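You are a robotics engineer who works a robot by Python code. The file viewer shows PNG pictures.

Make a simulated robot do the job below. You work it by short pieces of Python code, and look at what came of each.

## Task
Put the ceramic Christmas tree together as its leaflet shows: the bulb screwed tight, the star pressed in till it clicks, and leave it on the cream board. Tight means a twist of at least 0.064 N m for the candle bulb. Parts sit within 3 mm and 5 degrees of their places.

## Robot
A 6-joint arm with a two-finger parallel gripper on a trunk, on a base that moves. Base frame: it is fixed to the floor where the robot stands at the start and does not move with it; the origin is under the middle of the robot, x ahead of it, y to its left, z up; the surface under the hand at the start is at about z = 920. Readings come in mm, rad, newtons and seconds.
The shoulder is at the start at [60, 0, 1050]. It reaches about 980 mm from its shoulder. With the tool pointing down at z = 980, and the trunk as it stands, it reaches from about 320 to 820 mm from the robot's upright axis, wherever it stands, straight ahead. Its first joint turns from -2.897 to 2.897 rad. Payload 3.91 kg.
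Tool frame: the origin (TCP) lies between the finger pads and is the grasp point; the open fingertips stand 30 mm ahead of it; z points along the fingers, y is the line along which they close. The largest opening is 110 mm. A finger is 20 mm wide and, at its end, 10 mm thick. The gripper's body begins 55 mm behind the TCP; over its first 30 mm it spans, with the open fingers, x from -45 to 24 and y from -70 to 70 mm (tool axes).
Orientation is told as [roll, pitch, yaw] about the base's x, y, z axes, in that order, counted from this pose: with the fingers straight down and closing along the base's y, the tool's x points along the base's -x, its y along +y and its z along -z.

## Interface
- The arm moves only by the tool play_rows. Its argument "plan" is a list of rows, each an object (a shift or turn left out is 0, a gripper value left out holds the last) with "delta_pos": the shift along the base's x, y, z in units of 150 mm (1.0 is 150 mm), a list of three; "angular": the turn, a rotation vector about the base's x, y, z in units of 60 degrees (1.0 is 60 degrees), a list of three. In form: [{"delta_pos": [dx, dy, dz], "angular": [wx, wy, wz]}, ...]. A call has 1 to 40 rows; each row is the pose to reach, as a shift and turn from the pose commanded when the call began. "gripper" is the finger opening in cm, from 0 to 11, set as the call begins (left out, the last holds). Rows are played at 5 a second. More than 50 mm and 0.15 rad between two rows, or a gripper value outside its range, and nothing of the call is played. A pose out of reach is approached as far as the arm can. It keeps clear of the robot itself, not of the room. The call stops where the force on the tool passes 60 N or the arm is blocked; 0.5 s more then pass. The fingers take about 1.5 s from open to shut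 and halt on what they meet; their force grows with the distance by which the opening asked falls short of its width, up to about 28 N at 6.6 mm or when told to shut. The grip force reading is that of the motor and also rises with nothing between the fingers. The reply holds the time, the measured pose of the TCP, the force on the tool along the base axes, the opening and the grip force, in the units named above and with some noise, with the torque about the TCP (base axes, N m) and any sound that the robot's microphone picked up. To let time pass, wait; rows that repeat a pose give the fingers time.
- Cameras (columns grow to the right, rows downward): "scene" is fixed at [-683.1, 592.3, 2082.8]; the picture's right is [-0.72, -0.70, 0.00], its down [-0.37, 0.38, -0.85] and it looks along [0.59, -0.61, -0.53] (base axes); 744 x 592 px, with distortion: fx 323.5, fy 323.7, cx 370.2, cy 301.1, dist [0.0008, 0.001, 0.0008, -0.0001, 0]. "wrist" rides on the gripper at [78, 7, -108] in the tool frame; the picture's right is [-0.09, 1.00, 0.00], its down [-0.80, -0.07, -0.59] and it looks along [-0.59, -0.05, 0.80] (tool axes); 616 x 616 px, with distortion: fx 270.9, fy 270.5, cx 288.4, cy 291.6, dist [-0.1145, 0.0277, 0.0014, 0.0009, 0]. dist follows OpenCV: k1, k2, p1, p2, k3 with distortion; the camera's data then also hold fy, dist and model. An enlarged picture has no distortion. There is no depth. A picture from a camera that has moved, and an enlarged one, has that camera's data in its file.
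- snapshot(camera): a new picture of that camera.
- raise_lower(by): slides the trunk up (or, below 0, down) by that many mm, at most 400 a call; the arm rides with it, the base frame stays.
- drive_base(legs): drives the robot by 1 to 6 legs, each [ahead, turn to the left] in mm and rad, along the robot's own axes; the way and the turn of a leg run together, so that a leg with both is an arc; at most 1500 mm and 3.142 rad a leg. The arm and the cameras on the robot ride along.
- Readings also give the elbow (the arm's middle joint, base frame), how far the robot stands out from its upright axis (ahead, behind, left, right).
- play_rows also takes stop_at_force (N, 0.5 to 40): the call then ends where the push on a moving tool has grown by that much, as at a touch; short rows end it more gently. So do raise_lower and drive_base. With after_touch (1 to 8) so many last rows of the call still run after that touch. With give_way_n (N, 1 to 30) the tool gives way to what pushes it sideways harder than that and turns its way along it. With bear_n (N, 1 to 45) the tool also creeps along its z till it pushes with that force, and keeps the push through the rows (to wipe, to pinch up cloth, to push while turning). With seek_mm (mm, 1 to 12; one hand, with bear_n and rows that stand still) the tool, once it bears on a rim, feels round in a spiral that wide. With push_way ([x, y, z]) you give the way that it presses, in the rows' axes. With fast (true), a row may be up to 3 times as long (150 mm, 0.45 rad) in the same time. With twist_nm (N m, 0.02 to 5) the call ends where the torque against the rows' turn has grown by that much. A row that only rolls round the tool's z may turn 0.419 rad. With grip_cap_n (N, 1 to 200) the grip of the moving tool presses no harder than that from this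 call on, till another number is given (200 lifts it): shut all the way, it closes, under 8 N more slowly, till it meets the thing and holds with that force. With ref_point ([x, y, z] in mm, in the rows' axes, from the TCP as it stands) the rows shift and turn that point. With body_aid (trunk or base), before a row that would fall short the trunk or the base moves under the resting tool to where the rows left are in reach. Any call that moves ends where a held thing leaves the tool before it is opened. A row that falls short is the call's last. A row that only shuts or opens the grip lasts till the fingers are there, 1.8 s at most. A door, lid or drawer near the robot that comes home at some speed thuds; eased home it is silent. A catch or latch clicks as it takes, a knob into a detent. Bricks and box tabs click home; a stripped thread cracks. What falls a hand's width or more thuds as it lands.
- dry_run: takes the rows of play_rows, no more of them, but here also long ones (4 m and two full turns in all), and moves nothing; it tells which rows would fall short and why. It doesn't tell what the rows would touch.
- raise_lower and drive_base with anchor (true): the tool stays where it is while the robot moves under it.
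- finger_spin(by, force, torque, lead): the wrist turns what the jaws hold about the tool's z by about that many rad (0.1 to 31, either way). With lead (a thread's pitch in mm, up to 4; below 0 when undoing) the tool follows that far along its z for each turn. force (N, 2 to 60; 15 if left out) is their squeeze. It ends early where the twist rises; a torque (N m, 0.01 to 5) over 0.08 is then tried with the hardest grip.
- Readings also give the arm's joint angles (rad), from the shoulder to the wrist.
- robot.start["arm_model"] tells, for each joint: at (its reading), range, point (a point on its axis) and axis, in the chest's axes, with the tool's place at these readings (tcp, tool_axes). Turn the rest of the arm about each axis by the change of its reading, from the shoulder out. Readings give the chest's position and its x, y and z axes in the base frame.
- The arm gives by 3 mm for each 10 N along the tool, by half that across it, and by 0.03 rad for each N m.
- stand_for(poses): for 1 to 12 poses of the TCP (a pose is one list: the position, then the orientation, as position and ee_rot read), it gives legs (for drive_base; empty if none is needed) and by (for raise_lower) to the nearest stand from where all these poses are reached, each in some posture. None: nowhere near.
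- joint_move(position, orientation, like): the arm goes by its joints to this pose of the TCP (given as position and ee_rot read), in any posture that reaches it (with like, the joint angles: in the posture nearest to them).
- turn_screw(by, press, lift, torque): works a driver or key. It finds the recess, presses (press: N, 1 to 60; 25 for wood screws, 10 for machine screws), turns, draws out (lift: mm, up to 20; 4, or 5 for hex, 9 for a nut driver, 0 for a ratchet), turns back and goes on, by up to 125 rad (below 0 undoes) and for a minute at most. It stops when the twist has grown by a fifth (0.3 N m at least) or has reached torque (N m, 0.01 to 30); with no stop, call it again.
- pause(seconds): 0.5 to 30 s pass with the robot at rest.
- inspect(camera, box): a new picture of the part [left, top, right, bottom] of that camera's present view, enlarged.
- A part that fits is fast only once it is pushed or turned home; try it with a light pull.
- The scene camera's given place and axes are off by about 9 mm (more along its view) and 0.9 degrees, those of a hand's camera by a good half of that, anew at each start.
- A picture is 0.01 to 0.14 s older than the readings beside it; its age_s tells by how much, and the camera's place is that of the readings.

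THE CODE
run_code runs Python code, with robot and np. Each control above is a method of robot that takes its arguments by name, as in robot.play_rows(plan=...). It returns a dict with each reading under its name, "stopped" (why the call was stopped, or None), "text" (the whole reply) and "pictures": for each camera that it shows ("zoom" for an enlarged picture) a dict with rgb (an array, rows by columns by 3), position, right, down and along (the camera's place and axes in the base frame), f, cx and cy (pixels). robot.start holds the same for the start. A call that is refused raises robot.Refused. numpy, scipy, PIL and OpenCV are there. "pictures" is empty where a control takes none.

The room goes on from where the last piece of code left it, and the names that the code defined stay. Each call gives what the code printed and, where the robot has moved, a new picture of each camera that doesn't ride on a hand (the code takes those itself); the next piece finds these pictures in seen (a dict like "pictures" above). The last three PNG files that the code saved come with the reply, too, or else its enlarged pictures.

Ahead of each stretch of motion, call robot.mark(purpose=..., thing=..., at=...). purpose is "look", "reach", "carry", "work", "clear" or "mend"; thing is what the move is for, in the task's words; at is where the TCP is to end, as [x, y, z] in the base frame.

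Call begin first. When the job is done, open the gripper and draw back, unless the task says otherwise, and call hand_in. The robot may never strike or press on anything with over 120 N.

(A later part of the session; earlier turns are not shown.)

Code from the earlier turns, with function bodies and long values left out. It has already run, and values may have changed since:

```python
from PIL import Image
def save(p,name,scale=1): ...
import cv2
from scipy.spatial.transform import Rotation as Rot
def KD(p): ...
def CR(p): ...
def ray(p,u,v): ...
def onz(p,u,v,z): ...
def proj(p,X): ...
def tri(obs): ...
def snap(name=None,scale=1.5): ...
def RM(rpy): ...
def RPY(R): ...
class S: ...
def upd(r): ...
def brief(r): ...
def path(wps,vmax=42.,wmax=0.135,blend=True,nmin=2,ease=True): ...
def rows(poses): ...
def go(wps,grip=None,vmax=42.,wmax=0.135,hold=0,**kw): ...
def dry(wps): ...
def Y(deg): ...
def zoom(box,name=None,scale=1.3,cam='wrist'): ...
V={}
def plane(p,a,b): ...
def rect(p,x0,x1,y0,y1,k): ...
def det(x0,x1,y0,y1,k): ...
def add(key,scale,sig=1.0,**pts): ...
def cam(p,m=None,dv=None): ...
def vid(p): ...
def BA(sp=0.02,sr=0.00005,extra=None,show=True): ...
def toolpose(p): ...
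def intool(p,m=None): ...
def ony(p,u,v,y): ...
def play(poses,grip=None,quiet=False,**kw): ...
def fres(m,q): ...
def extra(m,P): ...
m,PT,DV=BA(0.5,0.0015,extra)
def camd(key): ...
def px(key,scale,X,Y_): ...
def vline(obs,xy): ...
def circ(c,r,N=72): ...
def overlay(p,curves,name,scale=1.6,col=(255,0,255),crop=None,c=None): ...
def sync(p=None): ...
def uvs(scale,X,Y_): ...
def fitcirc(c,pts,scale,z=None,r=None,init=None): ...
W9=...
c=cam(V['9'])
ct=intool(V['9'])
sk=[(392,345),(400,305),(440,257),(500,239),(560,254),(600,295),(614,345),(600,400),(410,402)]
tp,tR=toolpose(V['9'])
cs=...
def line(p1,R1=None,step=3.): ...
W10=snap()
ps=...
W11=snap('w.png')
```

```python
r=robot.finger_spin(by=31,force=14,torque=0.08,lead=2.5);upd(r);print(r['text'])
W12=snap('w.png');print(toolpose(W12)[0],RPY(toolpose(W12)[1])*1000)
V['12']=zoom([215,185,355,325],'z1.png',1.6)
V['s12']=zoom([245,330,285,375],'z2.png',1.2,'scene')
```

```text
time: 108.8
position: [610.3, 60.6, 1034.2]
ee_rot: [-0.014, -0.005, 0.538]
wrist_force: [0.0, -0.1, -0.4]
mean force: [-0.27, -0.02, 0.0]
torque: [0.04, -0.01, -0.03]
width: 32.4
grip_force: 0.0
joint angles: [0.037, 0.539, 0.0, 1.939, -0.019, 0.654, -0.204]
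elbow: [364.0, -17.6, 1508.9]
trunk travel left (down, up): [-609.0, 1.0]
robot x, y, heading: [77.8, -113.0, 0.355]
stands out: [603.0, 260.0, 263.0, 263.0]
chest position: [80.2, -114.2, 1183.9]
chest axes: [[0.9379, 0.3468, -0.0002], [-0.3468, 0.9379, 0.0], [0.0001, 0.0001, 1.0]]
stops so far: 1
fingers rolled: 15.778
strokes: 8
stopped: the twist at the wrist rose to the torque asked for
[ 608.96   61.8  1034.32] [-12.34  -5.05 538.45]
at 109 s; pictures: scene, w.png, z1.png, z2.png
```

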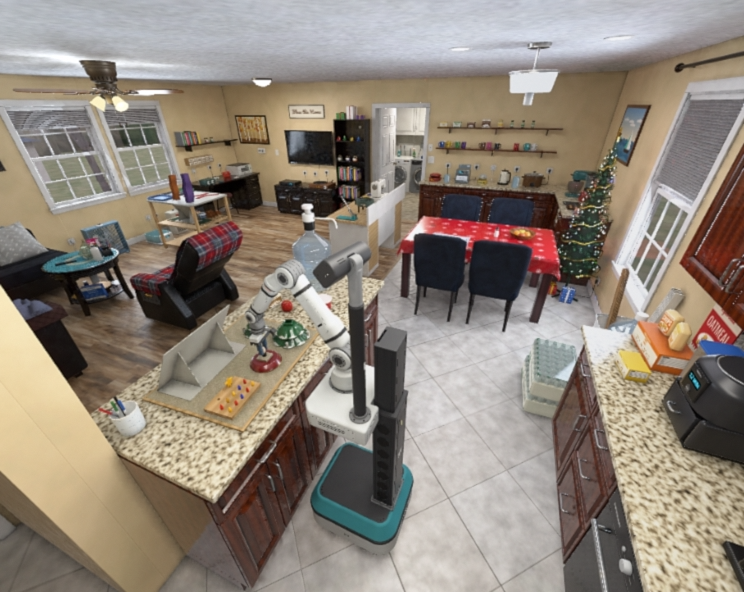

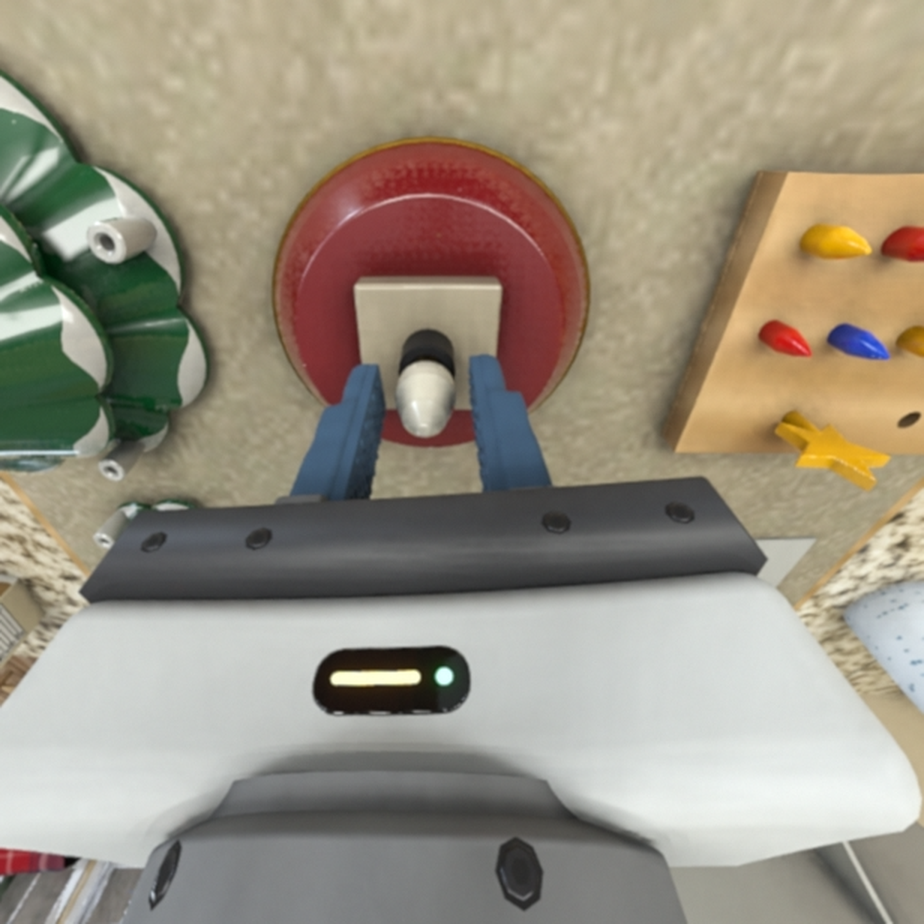

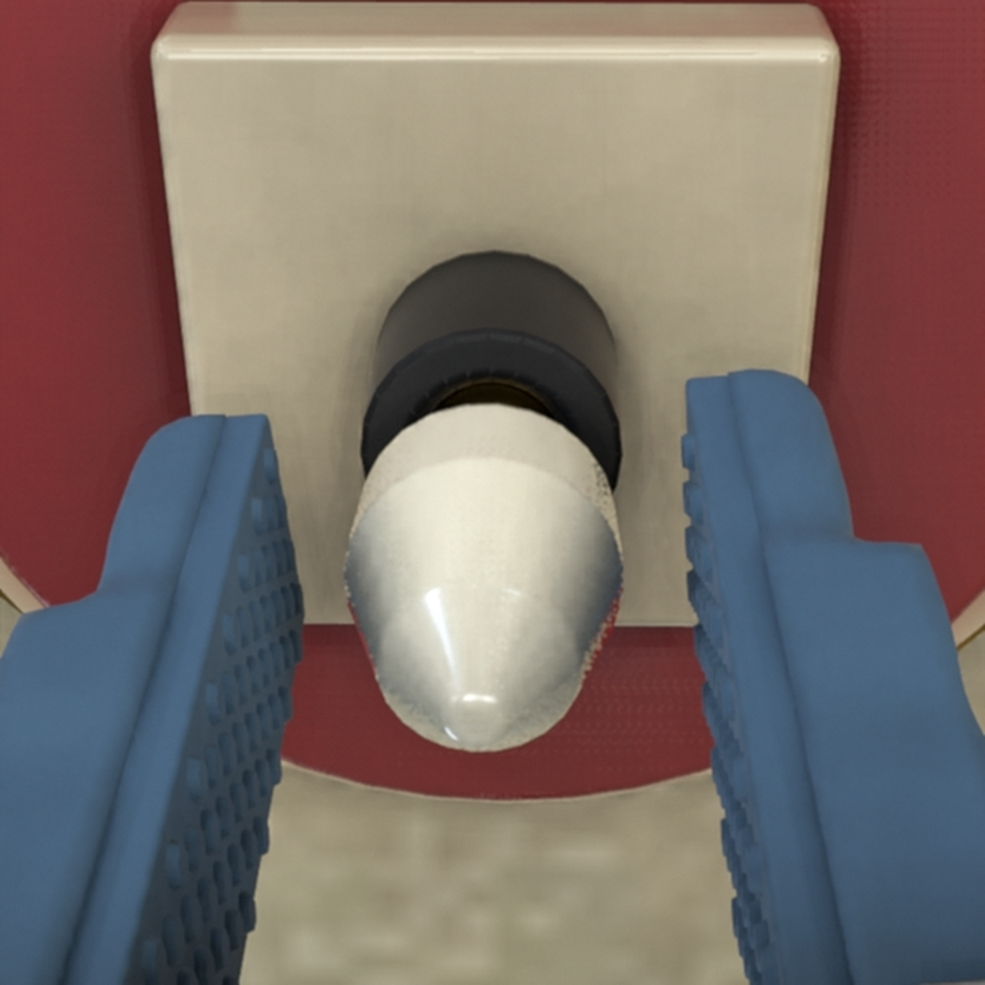

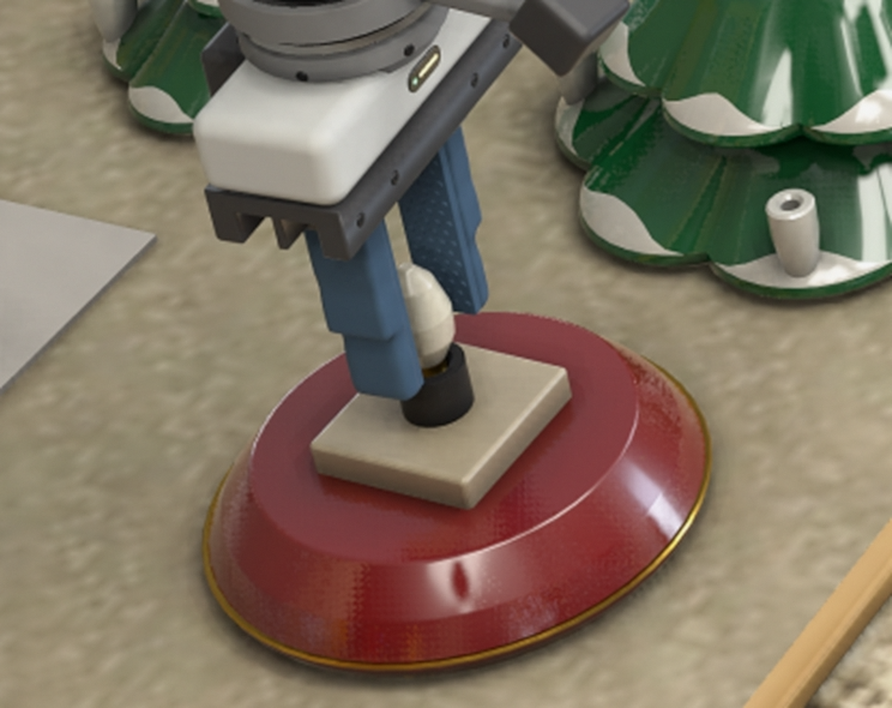

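```python
ct=intool(V['12'])
for z in (14,15.5,17): print(z,fitcirc(ct,[(345,565),(365,512),(420,468),(485,457),(550,470),(597,505),(623,565)],1.6,z=z,init=[0,0,11]))
sync(W12)
yaw=np.degrees(RPY(S.cR)[2])
r=play([(S.cp+[0.3,-0.8,0],Y(yaw))],grip=0,grip_cap_n=14)
p0,Rr=S.cp.copy(),S.cR.copy()
ps=[(p0,Rot.from_rotvec([0,0,-0.015*(k+1)]).as_matrix()@Rr) for k in range(24)]
r=play(ps,twist_nm=0.09)
print(r['text'])
```

```text
14 (array([ 1.49,  0.21, 10.75]), np.float64(0.10353767353309529))
15.5 (array([ 0.6 ,  0.09, 10.88]), np.float64(0.104798668767625))
17 (array([-0.29, -0.03, 11.01]), np.float64(0.1060596682984194))
tool [ 608.96   61.8  1034.32] [-12.34  -5.05 538.45]
time:109.6 | position:[609.1, 59.5, 1034.7] | ee_rot:[0.002, -0.002, 0.538] | wrist_force:[-1.5, 2.9, 0.2] | torque:[0.09, 0.07, -0.03] | width:21.0 | grip_force:8.9 | joint angles: [0.044, 0.541, 0.0, 1.936, 0.003, 0.667, -0.23] ; joints allow a turn about the tool's z of: [3.142, -2.793]
time:110.6 | position:[609.1, 59.6, 1034.7] | ee_rot:[0.002, 0.001, 0.521] | wrist_force:[-1.4, 0.4, 0.6] | torque:[-0.03, -0.01, -0.12] | width:20.7 | grip_force:13.4 | joint angles: [0.044, 0.541, 0.0, 1.936, 0.002, 0.667, -0.211] ; joints allow a turn about the tool's z of: [3.142, -2.793] ; stopped in row 3: the torque grew by the amount asked; the commanded pose is now the measured one
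time: 110.6
position: [609.1, 59.6, 1034.7]
ee_rot: [0.002, 0.001, 0.521]
wrist_force: [-1.4, 0.4, 0.6]
torque: [-0.03, -0.01, -0.12]
width: 20.7
grip_force: 13.4
joint angles: [0.044, 0.541, 0.0, 1.936, 0.002, 0.667, -0.211]
elbow: [366.6, -18.3, 1508.6]
joints allow a turn about the tool's z of: [3.142, -2.793]
trunk travel left (down, up): [-609.0, 1.0]
robot x, y, heading: [77.8, -113.0, 0.355]
stands out: [605.0, 260.0, 263.0, 263.0]
chest position: [80.1, -114.2, 1183.9]
chest axes: [[0.9379, 0.3468, -0.0001], [-0.3468, 0.9379, -0.0001], [0.0, 0.0001, 1.0]]
stops so far: 1
stopped in row 3: the torque grew by the amount asked; the commanded pose is now the measured one
at 111 s; pictures: scene
```

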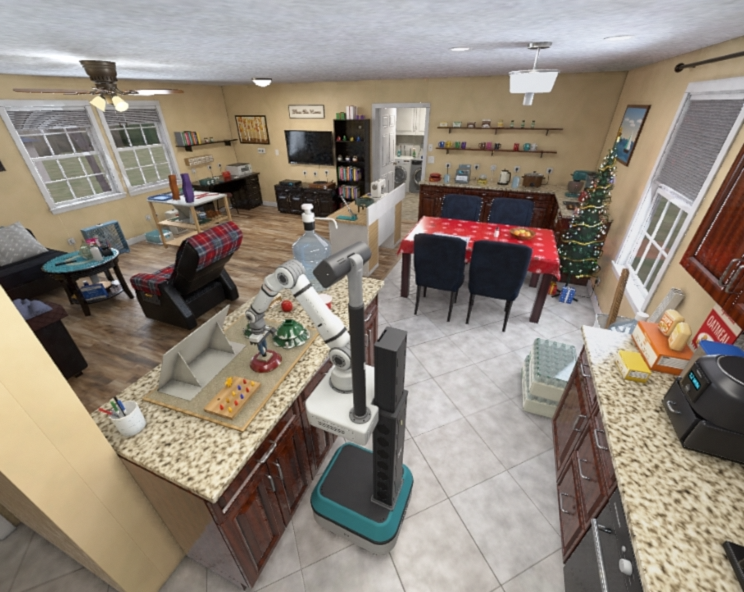

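```python
for i in range(3):
    r=robot.pause(seconds=0.5);upd(r);print(r['torque'],r['wrist_force'],r.get('mean force'),r['ee_rot'],r['joint angles'][6],[k for k in r if 'mean' in k])
```

```text
[-0.02, 0.03, -0.09] [-0.1, -0.5, 0.5] [-0.77, -0.28, 0.62] [0.002, 0.003, 0.523] -0.213 ['mean force']
[-0.05, -0.02, -0.09] [-0.4, 0.2, 0.7] [-0.52, -0.37, 0.63] [0.002, 0.003, 0.523] -0.213 ['mean force']
[-0.05, 0.0, -0.09] [-1.5, 0.0, 0.7] [-0.76, -0.14, 0.67] [0.002, 0.003, 0.523] -0.213 ['mean force']
at 112 s; pictures: scene
```

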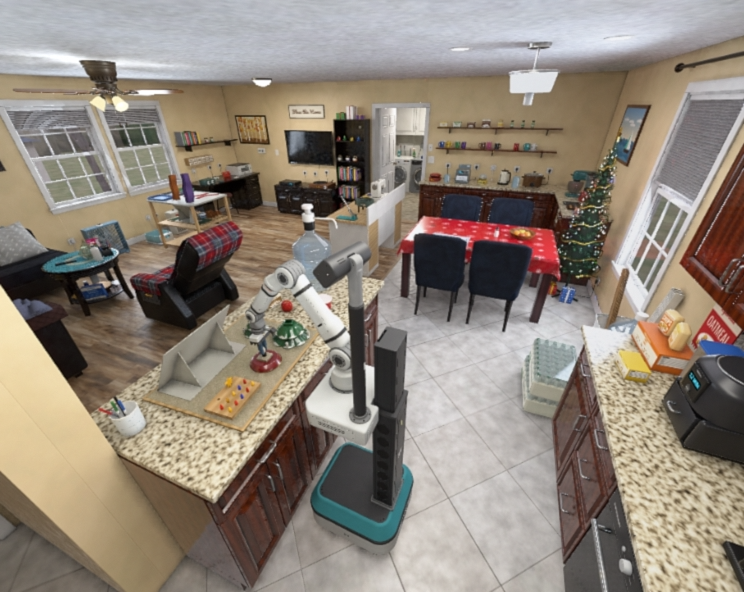

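```python
p0,Rr=S.cp.copy(),S.cR.copy()
ps=[(p0,Rot.from_rotvec([0,0,-0.007*(k+1)]).as_matrix()@Rr) for k in range(4)]
r=play(ps+[ps[-1]])
```

```text
time:113.6 | position:[609.1, 59.6, 1034.7] | ee_rot:[0.0, 0.003, 0.495] | wrist_force:[-0.6, -0.5, 0.1] | torque:[0.02, -0.01, 0.03] | width:20.7 | grip_force:13.6 | joint angles: [0.042, 0.541, 0.0, 1.936, 0.0, 0.668, -0.185] ; joints allow a turn about the tool's z of: [3.142, -2.793]
at 114 s; pictures: scene
```

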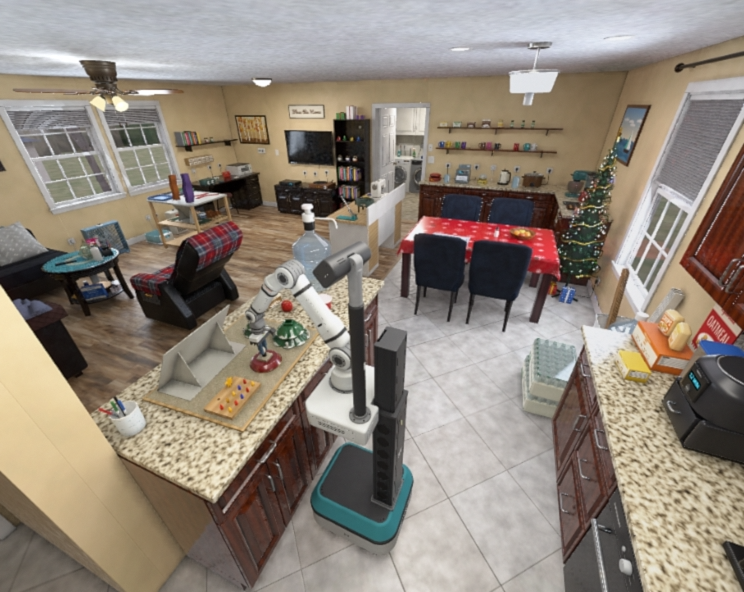

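```python
p0,Rr=S.cp.copy(),S.cR.copy()
ps=[(p0,Rot.from_rotvec([0,0,-0.006*(k+1)]).as_matrix()@Rr) for k in range(3)]
r=play(ps+[ps[-1]])
r=robot.pause(seconds=0.5);upd(r);print(r['torque'],r['ee_rot'])
```

```text
time:114.5 | position:[609.2, 59.6, 1034.7] | ee_rot:[0.0, 0.004, 0.485] | wrist_force:[-1.4, -0.3, -3.4] | torque:[0.0, -0.04, 0.05] | width:20.7 | grip_force:13.3 | joint angles: [0.042, 0.541, 0.0, 1.934, 0.0, 0.67, -0.173] ; joints allow a turn about the tool's z of: [3.142, -2.793]
[-0.03, -0.02, 0.13] [0.0, 0.004, 0.487]
at 115 s; pictures: scene
```

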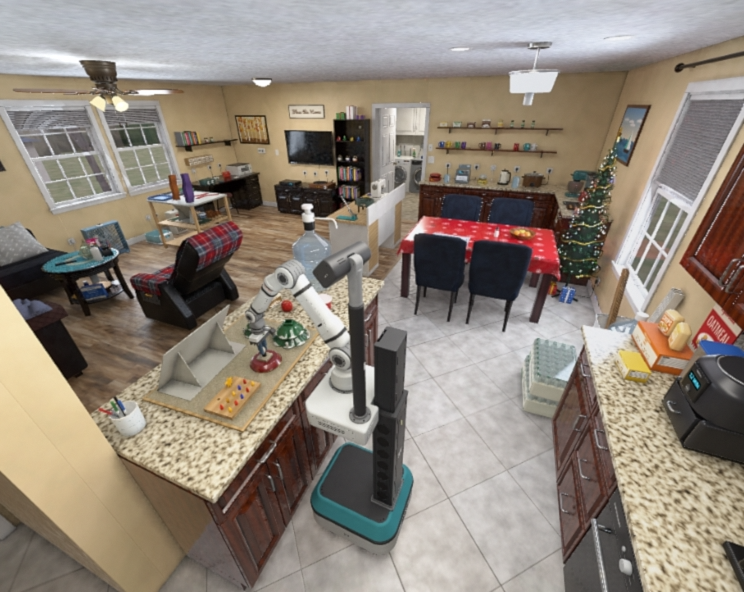

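```python
T=[]
for i in range(4):
    r=robot.pause(seconds=0.5);upd(r);T.append(r['torque'][2])
print(T,np.mean(T+[0.05,0.13]))
add('9c',1.6,C1=(515,341),C3=(563,893))
save(V['4a'],'z1.png',1.6)
a=cv2.resize(np.asarray(V['4a']['rgb'])[360:480,110:250].astype('uint8'),None,fx=7,fy=7,interpolation=cv2.INTER_CUBIC)
Image.fromarray(np.clip(a*1.8,0,255).astype('uint8')).save('z1.png')
save(V['11b'],'z2.png',1.6)
```

```text
[0.09, 0.08, 0.01, 0.0] 0.06
at 117 s; pictures: scene, z1.png, z2.png
```

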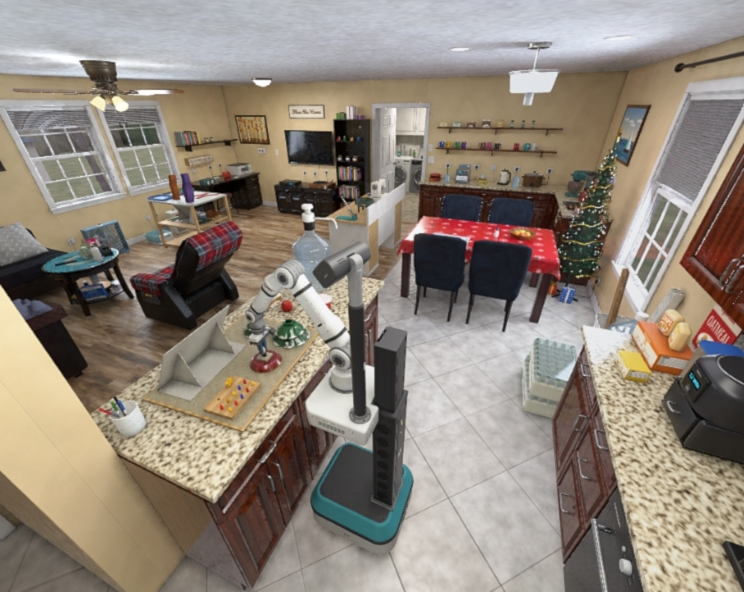

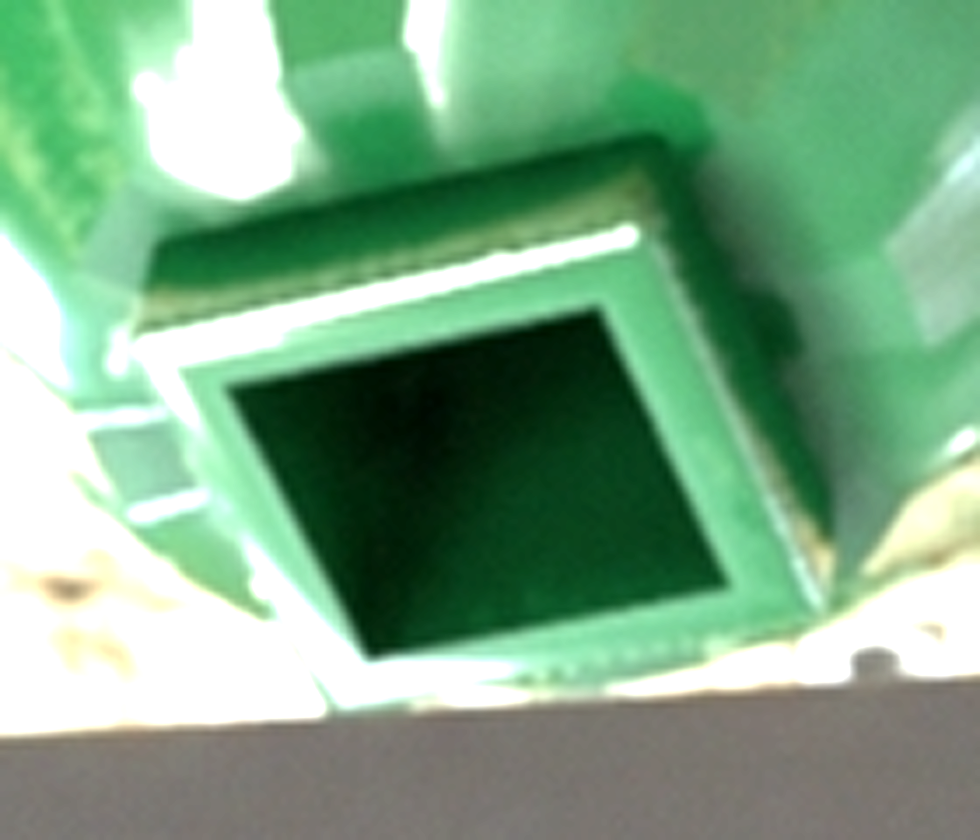

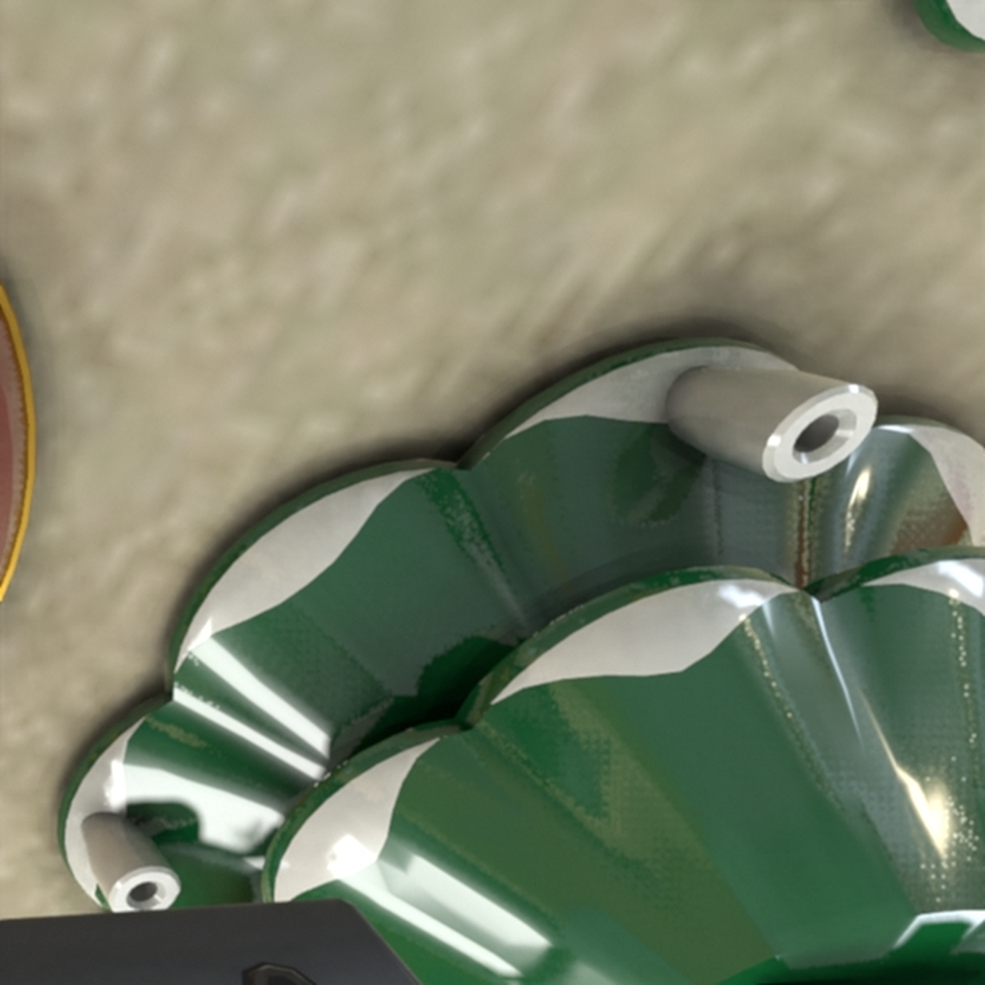

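```python
p0,Rr=S.cp.copy(),S.cR.copy()
ps=[(p0,Rot.from_rotvec([0,0,-0.006*(k+1)]).as_matrix()@Rr) for k in range(3)]
r=play(ps+[ps[-1]])
T=[r['torque'][2]]
for i in range(4):
    r=robot.pause(seconds=0.5);upd(r);T.append(r['torque'][2])
print(T,np.mean(T),r['ee_rot'],r.get('mean force'))
```

```text
time:117.9 | position:[609.2, 59.6, 1034.7] | ee_rot:[0.002, 0.002, 0.459] | wrist_force:[-1.9, -0.1, 0.4] | torque:[-0.02, 0.02, 0.09] | width:20.5 | grip_force:13.4 | joint angles: [0.044, 0.541, 0.0, 1.936, 0.003, 0.667, -0.152] ; joints allow a turn about the tool's z of: [3.142, -2.793]
[0.09, 0.05, 0.02, 0.02, 0.05] 0.046 [0.004, 0.001, 0.457] [-0.79, -0.22, 0.16]
at 120 s; pictures: scene
```

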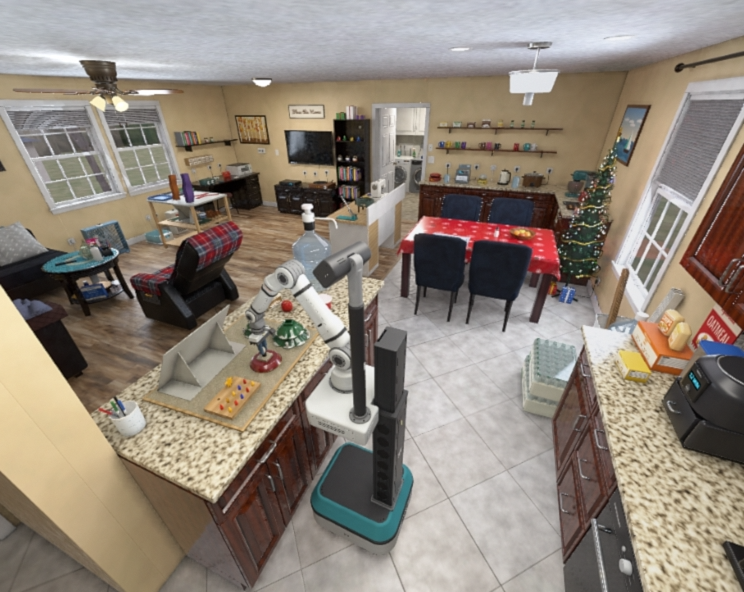

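```python
W13=snap();V['13']=zoom([215,185,355,325],'z1.png',1.6)
V['s13']=zoom([245,330,285,375],None,1.2,'scene')
a=np.asarray(V['s12']['rgb']).astype(float);b=np.asarray(V['s13']['rgb']).astype(float)
Image.fromarray(np.hstack([b,np.clip(128+3*(a-b),0,255)]).astype('uint8')).save('z2.png')
```

```text
at 120 s; pictures: z1.png, z2.png
```

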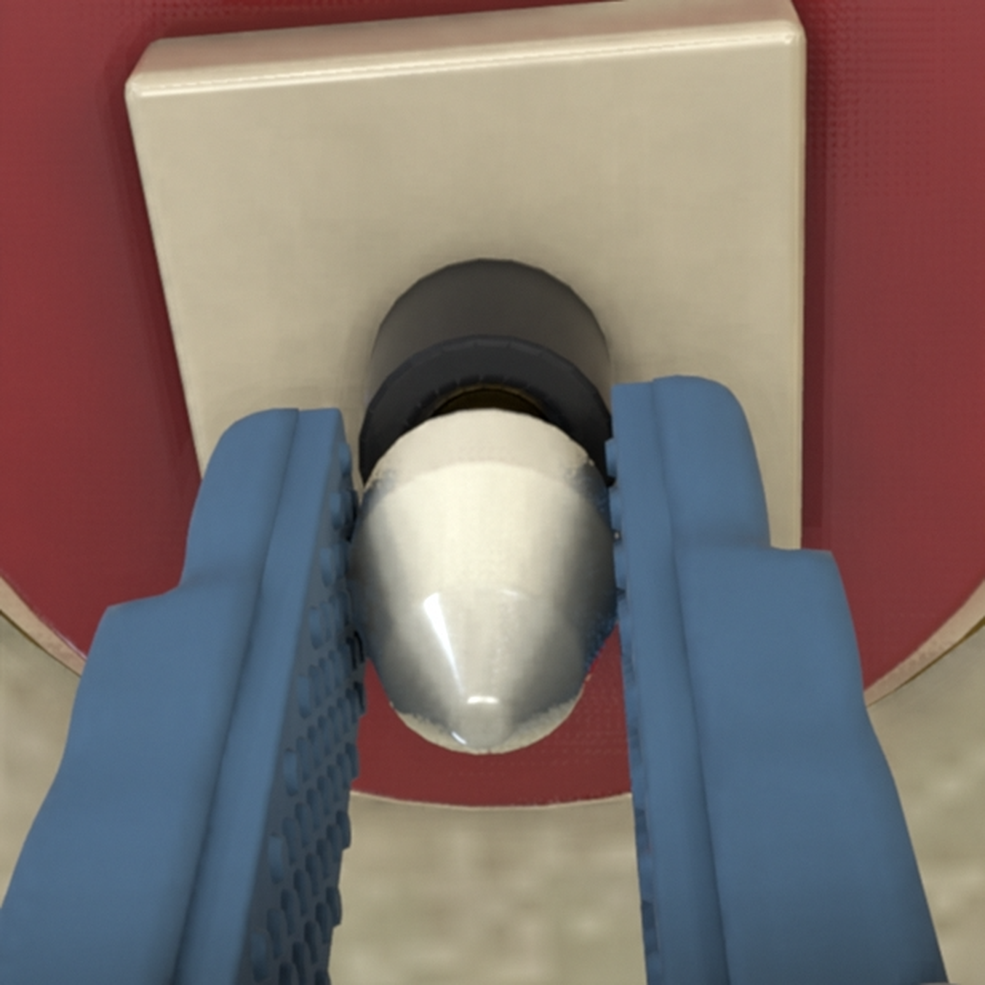

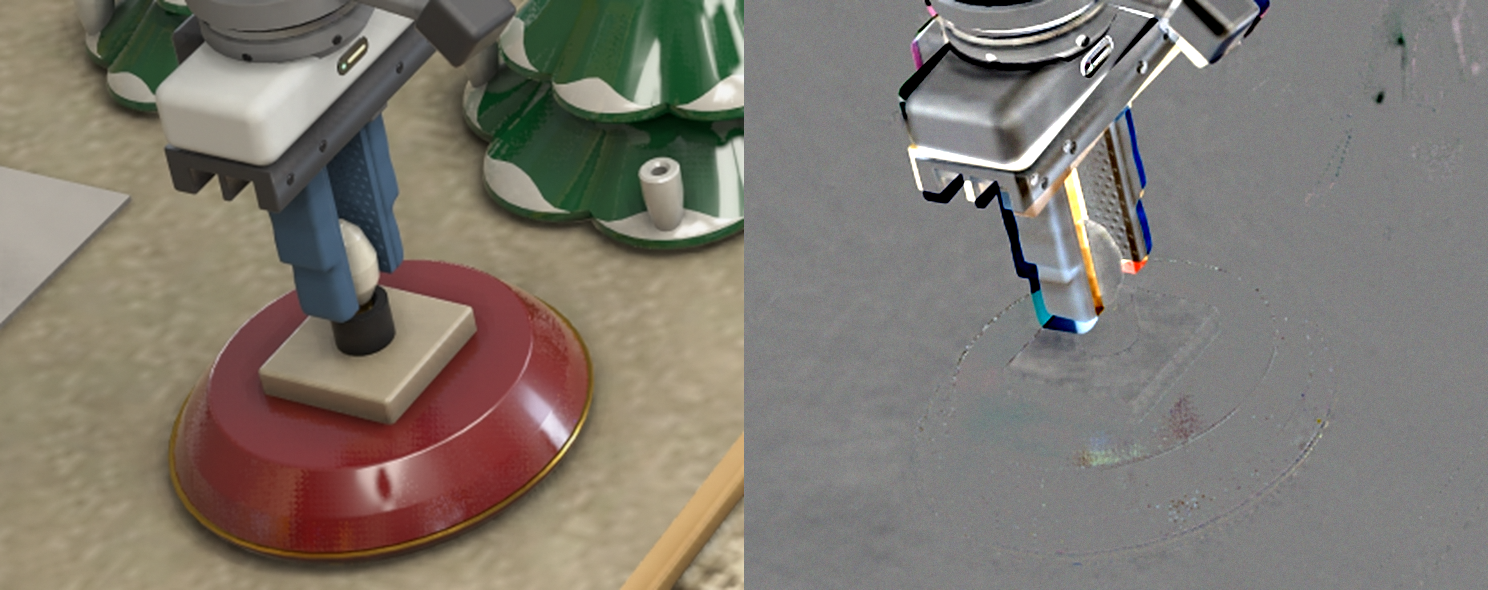

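```python
p0,Rr=S.cp.copy(),S.cR.copy()
ps=[(p0,Rr)]*2+[(p0,Rot.from_rotvec([0,0,-0.018*(k+1)]).as_matrix()@Rr) for k in range(5)]
r=play(ps,grip=0,grip_cap_n=21)
T=[r['torque'][2]]
for i in range(4):
    r=robot.pause(seconds=0.5);upd(r);T.append(r['torque'][2])
print(T,np.mean(T),r['ee_rot'],r.get('mean force'))
```

```text
time:121.7 | position:[609.1, 59.5, 1034.7] | ee_rot:[0.003, 0.001, 0.377] | wrist_force:[0.5, 2.0, 0.0] | torque:[-0.01, -0.03, 0.13] | width:20.4 | grip_force:21.6 | joint angles: [0.044, 0.539, 0.0, 1.937, 0.007, 0.667, -0.072] ; joints allow a turn about the tool's z of: [2.967, -2.967]
[0.13, 0.09, 0.06, 0.04, 0.05] 0.074 [0.004, 0.0, 0.372] [1.25, 2.47, 0.1]
at 124 s; pictures: scene
```

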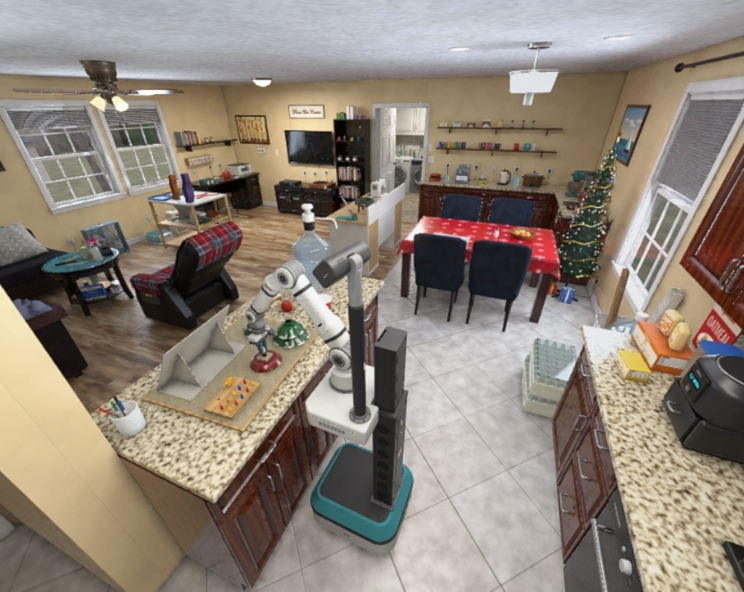

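```python
from scipy.ndimage import map_coordinates,gaussian_filter1d
W14=snap();V['14']=zoom([215,185,355,325]);V['14z']=zoom([255,225,315,285],'z2.png',1.6)
def ringphase(p,zt=26.5,r0=10.1,a0=-48,a1=48,c0=(0,0)):
    ct=intool(p);g=np.asarray(p['rgb']).astype(float).mean(2)
    an=np.radians(np.arange(a0,a1,0.5));rr=np.arange(r0-1.6,r0+1.6,0.02)
    out=[]
    for a in an:
        X=np.stack([c0[0]+rr*np.cos(a),c0[1]+rr*np.sin(a),np.full_like(rr,zt)],1);uv=proj(ct,X)
        v=map_coordinates(g,[uv[:,1],uv[:,0]],order=3);d=-gaussian_filter1d(v,4,order=1);i=np.argmax(d);w=np.clip(d-0.4*d[i],0,None);w[np.abs(np.arange(len(d))-i)>20]=0
        out.append((w*rr).sum()/w.sum())
    out=np.array(out);B=np.stack([np.ones_like(an),np.cos(an),np.sin(an),np.cos(2*an),np.sin(2*an)],1)
    res=out-B@np.linalg.lstsq(B,out,rcond=None)[0]
    return an,res
import PIL.ImageDraw as ID
im=Image.new('RGB',(1000,700),'white');d=ID.Draw(im)
for j,k_ in enumerate(['12','13','14','14z']):
    an,res=ringphase(V[k_])
    amp={N:np.mean(res*np.exp(-1j*N*an))*2 for N in (16,18,20,24,28,32)}
    print(k_,{N:(round(abs(a),3),round(-np.angle(a)/N,3)) for N,a in amp.items()})
    d.line([(500+a*560,90+170*j-r_*700) for a,r_ in zip(an,res)],fill='black')
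im.save('z1.png')
```

```text
12 {16: (np.float64(0.008), np.float64(0.147)), 18: (np.float64(0.004), np.float64(0.113)), 20: (np.float64(0.001), np.float64(0.022)), 24: (np.float64(0.028), np.float64(-0.074)), 28: (np.float64(0.001), np.float64(-0.075)), 32: (np.float64(0.005), np.float64(-0.032))}
13 {16: (np.float64(0.009), np.float64(0.075)), 18: (np.float64(0.008), np.float64(0.023)), 20: (np.float64(0.005), np.float64(-0.095)), 24: (np.float64(0.029), np.float64(-0.098)), 28: (np.float64(0.005), np.float64(0.042)), 32: (np.float64(0.006), np.float64(-0.084))}
14 {16: (np.float64(0.008), np.float64(0.081)), 18: (np.float64(0.007), np.float64(0.026)), 20: (np.float64(0.005), np.float64(-0.102)), 24: (np.float64(0.029), np.float64(-0.102)), 28: (np.float64(0.005), np.float64(0.032)), 32: (np.float64(0.006), np.float64(-0.074))}
14z {16: (np.float64(0.009), np.float64(0.046)), 18: (np.float64(0.01), np.float64(0.018)), 20: (np.float64(0.008), np.float64(-0.101)), 24: (np.float64(0.03), np.float64(-0.101)), 28: (np.float64(0.007), np.float64(0.0)), 32: (np.float64(0.005), np.float64(-0.08))}
at 124 s; pictures: z2.png, z1.png
```

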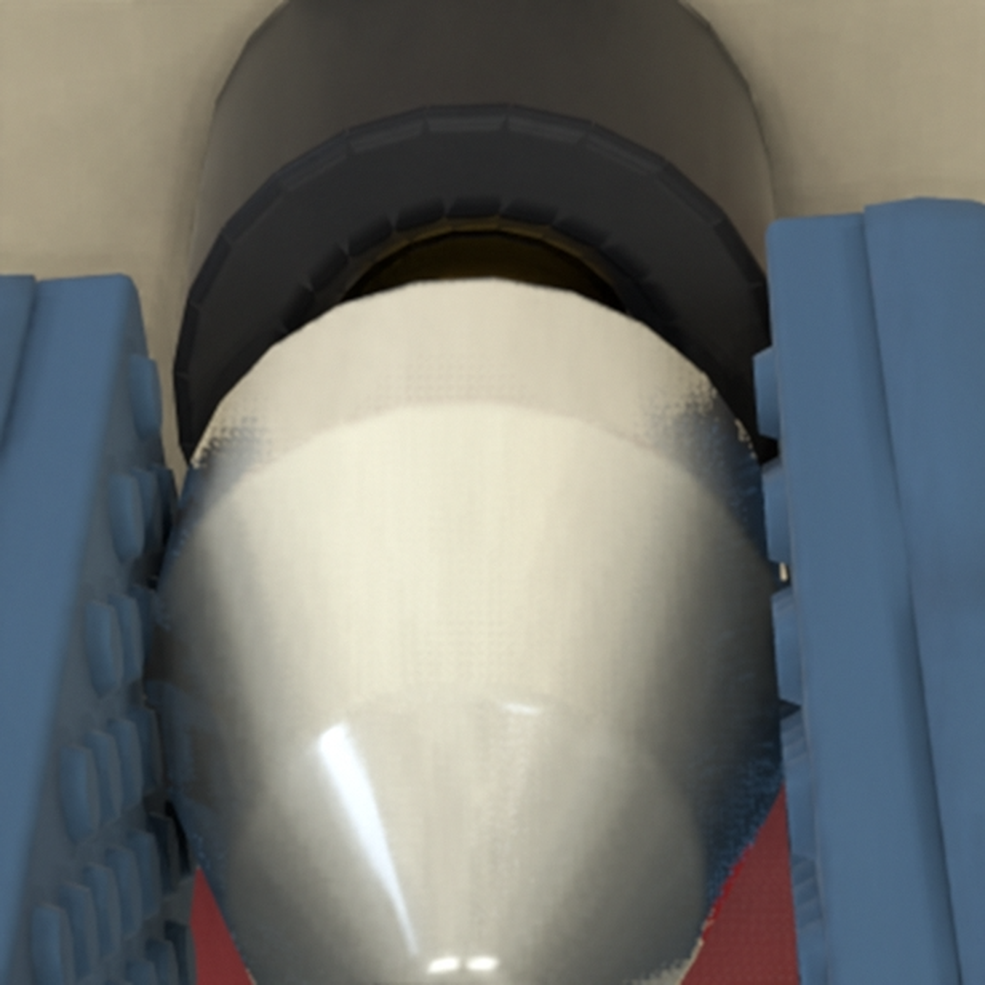

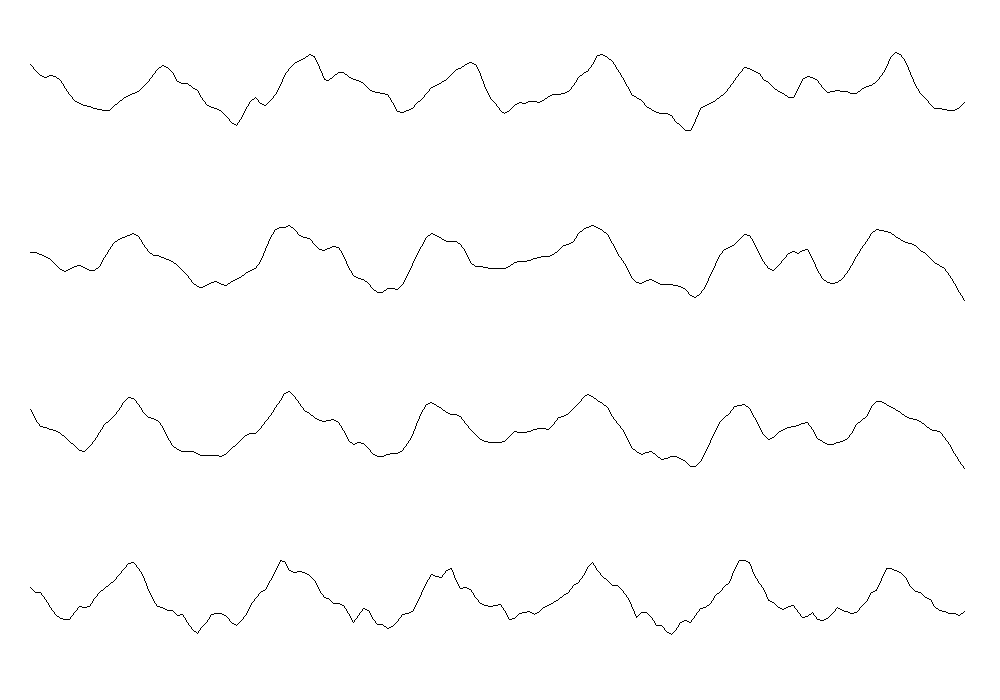

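```python
p0,Rr=S.cp.copy(),S.cR.copy()
ps=[(p0,Rot.from_rotvec([0,0,-0.025*(k+1)]).as_matrix()@Rr) for k in range(4)]
r=play(ps)
T=[r['torque'][2]]
for i in range(2):
    r=robot.pause(seconds=0.5);upd(r);T.append(r['torque'][2])
print(T,np.mean(T),r['ee_rot'],r.get('mean force'))
W15=snap();V['15z']=zoom([255,225,315,285]);an,res=ringphase(V['15z']);print(-np.angle(np.mean(res*np.exp(-24j*an)))/24)
V['15']=zoom([215,165,355,305]);V['15c']=zoom([0,100,200,370],'z1.png',1.6)
```

```text
time:124.8 | position:[609.2, 59.6, 1034.7] | ee_rot:[0.003, 0.003, 0.277] | wrist_force:[-3.2, 2.6, -0.4] | torque:[-0.01, 0.01, 0.18] | width:20.4 | grip_force:21.4 | joint angles: [0.044, 0.541, 0.0, 1.932, 0.005, 0.67, 0.028] ; joints allow a turn about the tool's z of: [2.967, -2.967]
[0.18, 0.19, 0.1] 0.15666666666666665 [0.003, 0.003, 0.275] [-2.09, 1.29, 0.12]
0.0912743977113472
at 126 s; pictures: scene, z1.png
```

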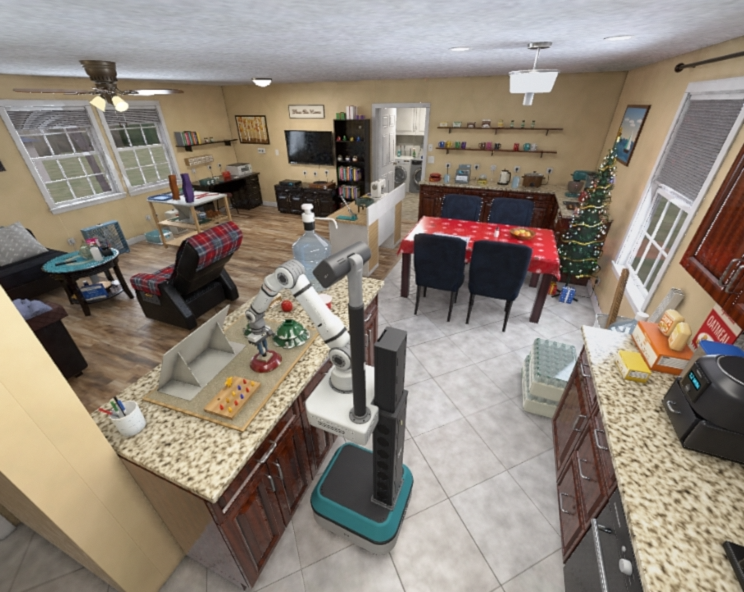

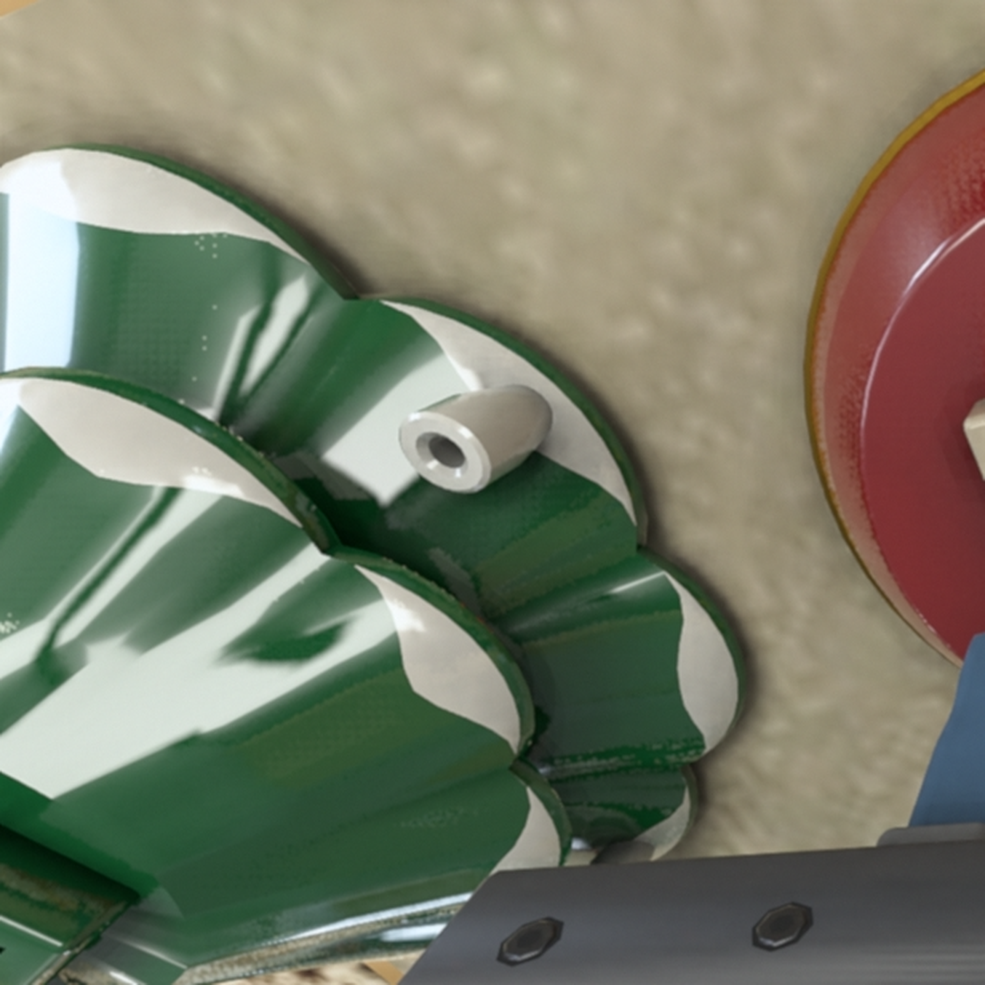

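```python
LC=(PT['C2']+PT['C3'])/2;print(LC,np.degrees(np.arctan2(*(PT['C3']-PT['C2'])[1::-1])))
c=camd('4a')
inn=[(110+(X+.5)/7-.5,360+(Y_+.5)/7-.5) for X,Y_ in [(227,385),(600,308),(729,585),(370,660)]]
out=[(110+(X+.5)/7-.5,360+(Y_+.5)/7-.5) for X,Y_ in [(133,330),(645,222),(828,605),(335,712)]]
for z in (1036,1040,1044,1048):
    P=np.array([onz(c,u,v,z) for u,v in inn]);Q=np.array([onz(c,u,v,z) for u,v in out])
    print(z,P.mean(0),np.linalg.norm(P-np.roll(P,1,0),axis=1),np.linalg.norm(Q-np.roll(Q,1,0),axis=1),np.degrees(np.arctan2(*(P[1]-P[0])[1::-1])))
Q=np.array([onz(c,u,v,1044) for u,v in out])
print(vline((c,110+660/7,360+133/7),Q[1]),vline((c,110+158/7,360+243/7),Q[0]))
```

```text
[ 694.84 -152.55  971.4 ] 45.70364545726107
1036 [ 698.15 -162.16 1036.  ] [36.19 36.07 35.66 36.19] [50.27 49.09 49.09 50.14] 44.98912730150996
1040 [ 697.   -158.57 1040.  ] [35.8  35.68 35.28 35.8 ] [49.73 48.56 48.56 49.6 ] 44.98912730150986
1044 [ 695.85 -154.97 1044.  ] [35.41 35.29 34.89 35.41] [49.18 48.03 48.03 49.06] 44.9891273015099
1048 [ 694.7  -151.37 1048.  ] [35.02 34.9  34.51 35.02] [48.64 47.51 47.5  48.52] 44.98912730151001
(array([ 695.31, -119.11, 1031.97]), np.float64(0.4611090354889015)) (array([ 661.51, -153.2 , 1032.27]), np.float64(0.5292675245586325))
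at 126 s; pictures: none, as the robot has not moved
```

```python
robot.mark(purpose='clear',thing='candle bulb',at=[609,60,1085])
r=play([(S.cp,S.cR)],grip=40)
robot.mark(purpose='reach',thing='lower tier',at=[694.8,-152.5,1066])
r=go([(S.cp+[0,0,62],S.cR),([680,-115,1130],Y(42)),([694.8,-152.5,1112],Y(45.7))],grip=66,hold=1)
W16=snap('w.png');print(toolpose(W16)[0],RPY(toolpose(W16)[1])*1000)
V['16']=zoom([195,170,375,350],'z1.png',1.6);V['16a']=zoom([110,30,460,340],'z2.png',1.6)
```

```text
time:127.1 | position:[609.4, 59.0, 1034.9] | ee_rot:[0.004, 0.004, 0.267] | wrist_force:[-0.2, 0.1, -0.3] | torque:[0.02, 0.01, 0.03] | width:40.2 | grip_force:0.0 | mean force: [-0.28, 0.29, -0.47] ; joint angles: [0.045, 0.541, 0.0, 1.934, 0.005, 0.67, 0.038] ; joints allow a turn about the tool's z of: [2.967, -2.967]
time:129.5 | position:[694.3, -150.6, 1112.9] | ee_rot:[0.0, 0.001, 0.797] | wrist_force:[-1.4, 0.0, -0.2] | torque:[0.0, 0.0, -0.02] | width:66.1 | grip_force:0.1 | joint angles: [0.461, 0.545, 0.0, 1.658, 0.002, 0.939, -0.906] ; joints allow a turn about the tool's z of: [3.84, -2.094]
[ 694.89 -151.4  1114.42] [  0.84   0.13 797.83]
at 130 s; pictures: scene, w.png, z1.png, z2.png
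```

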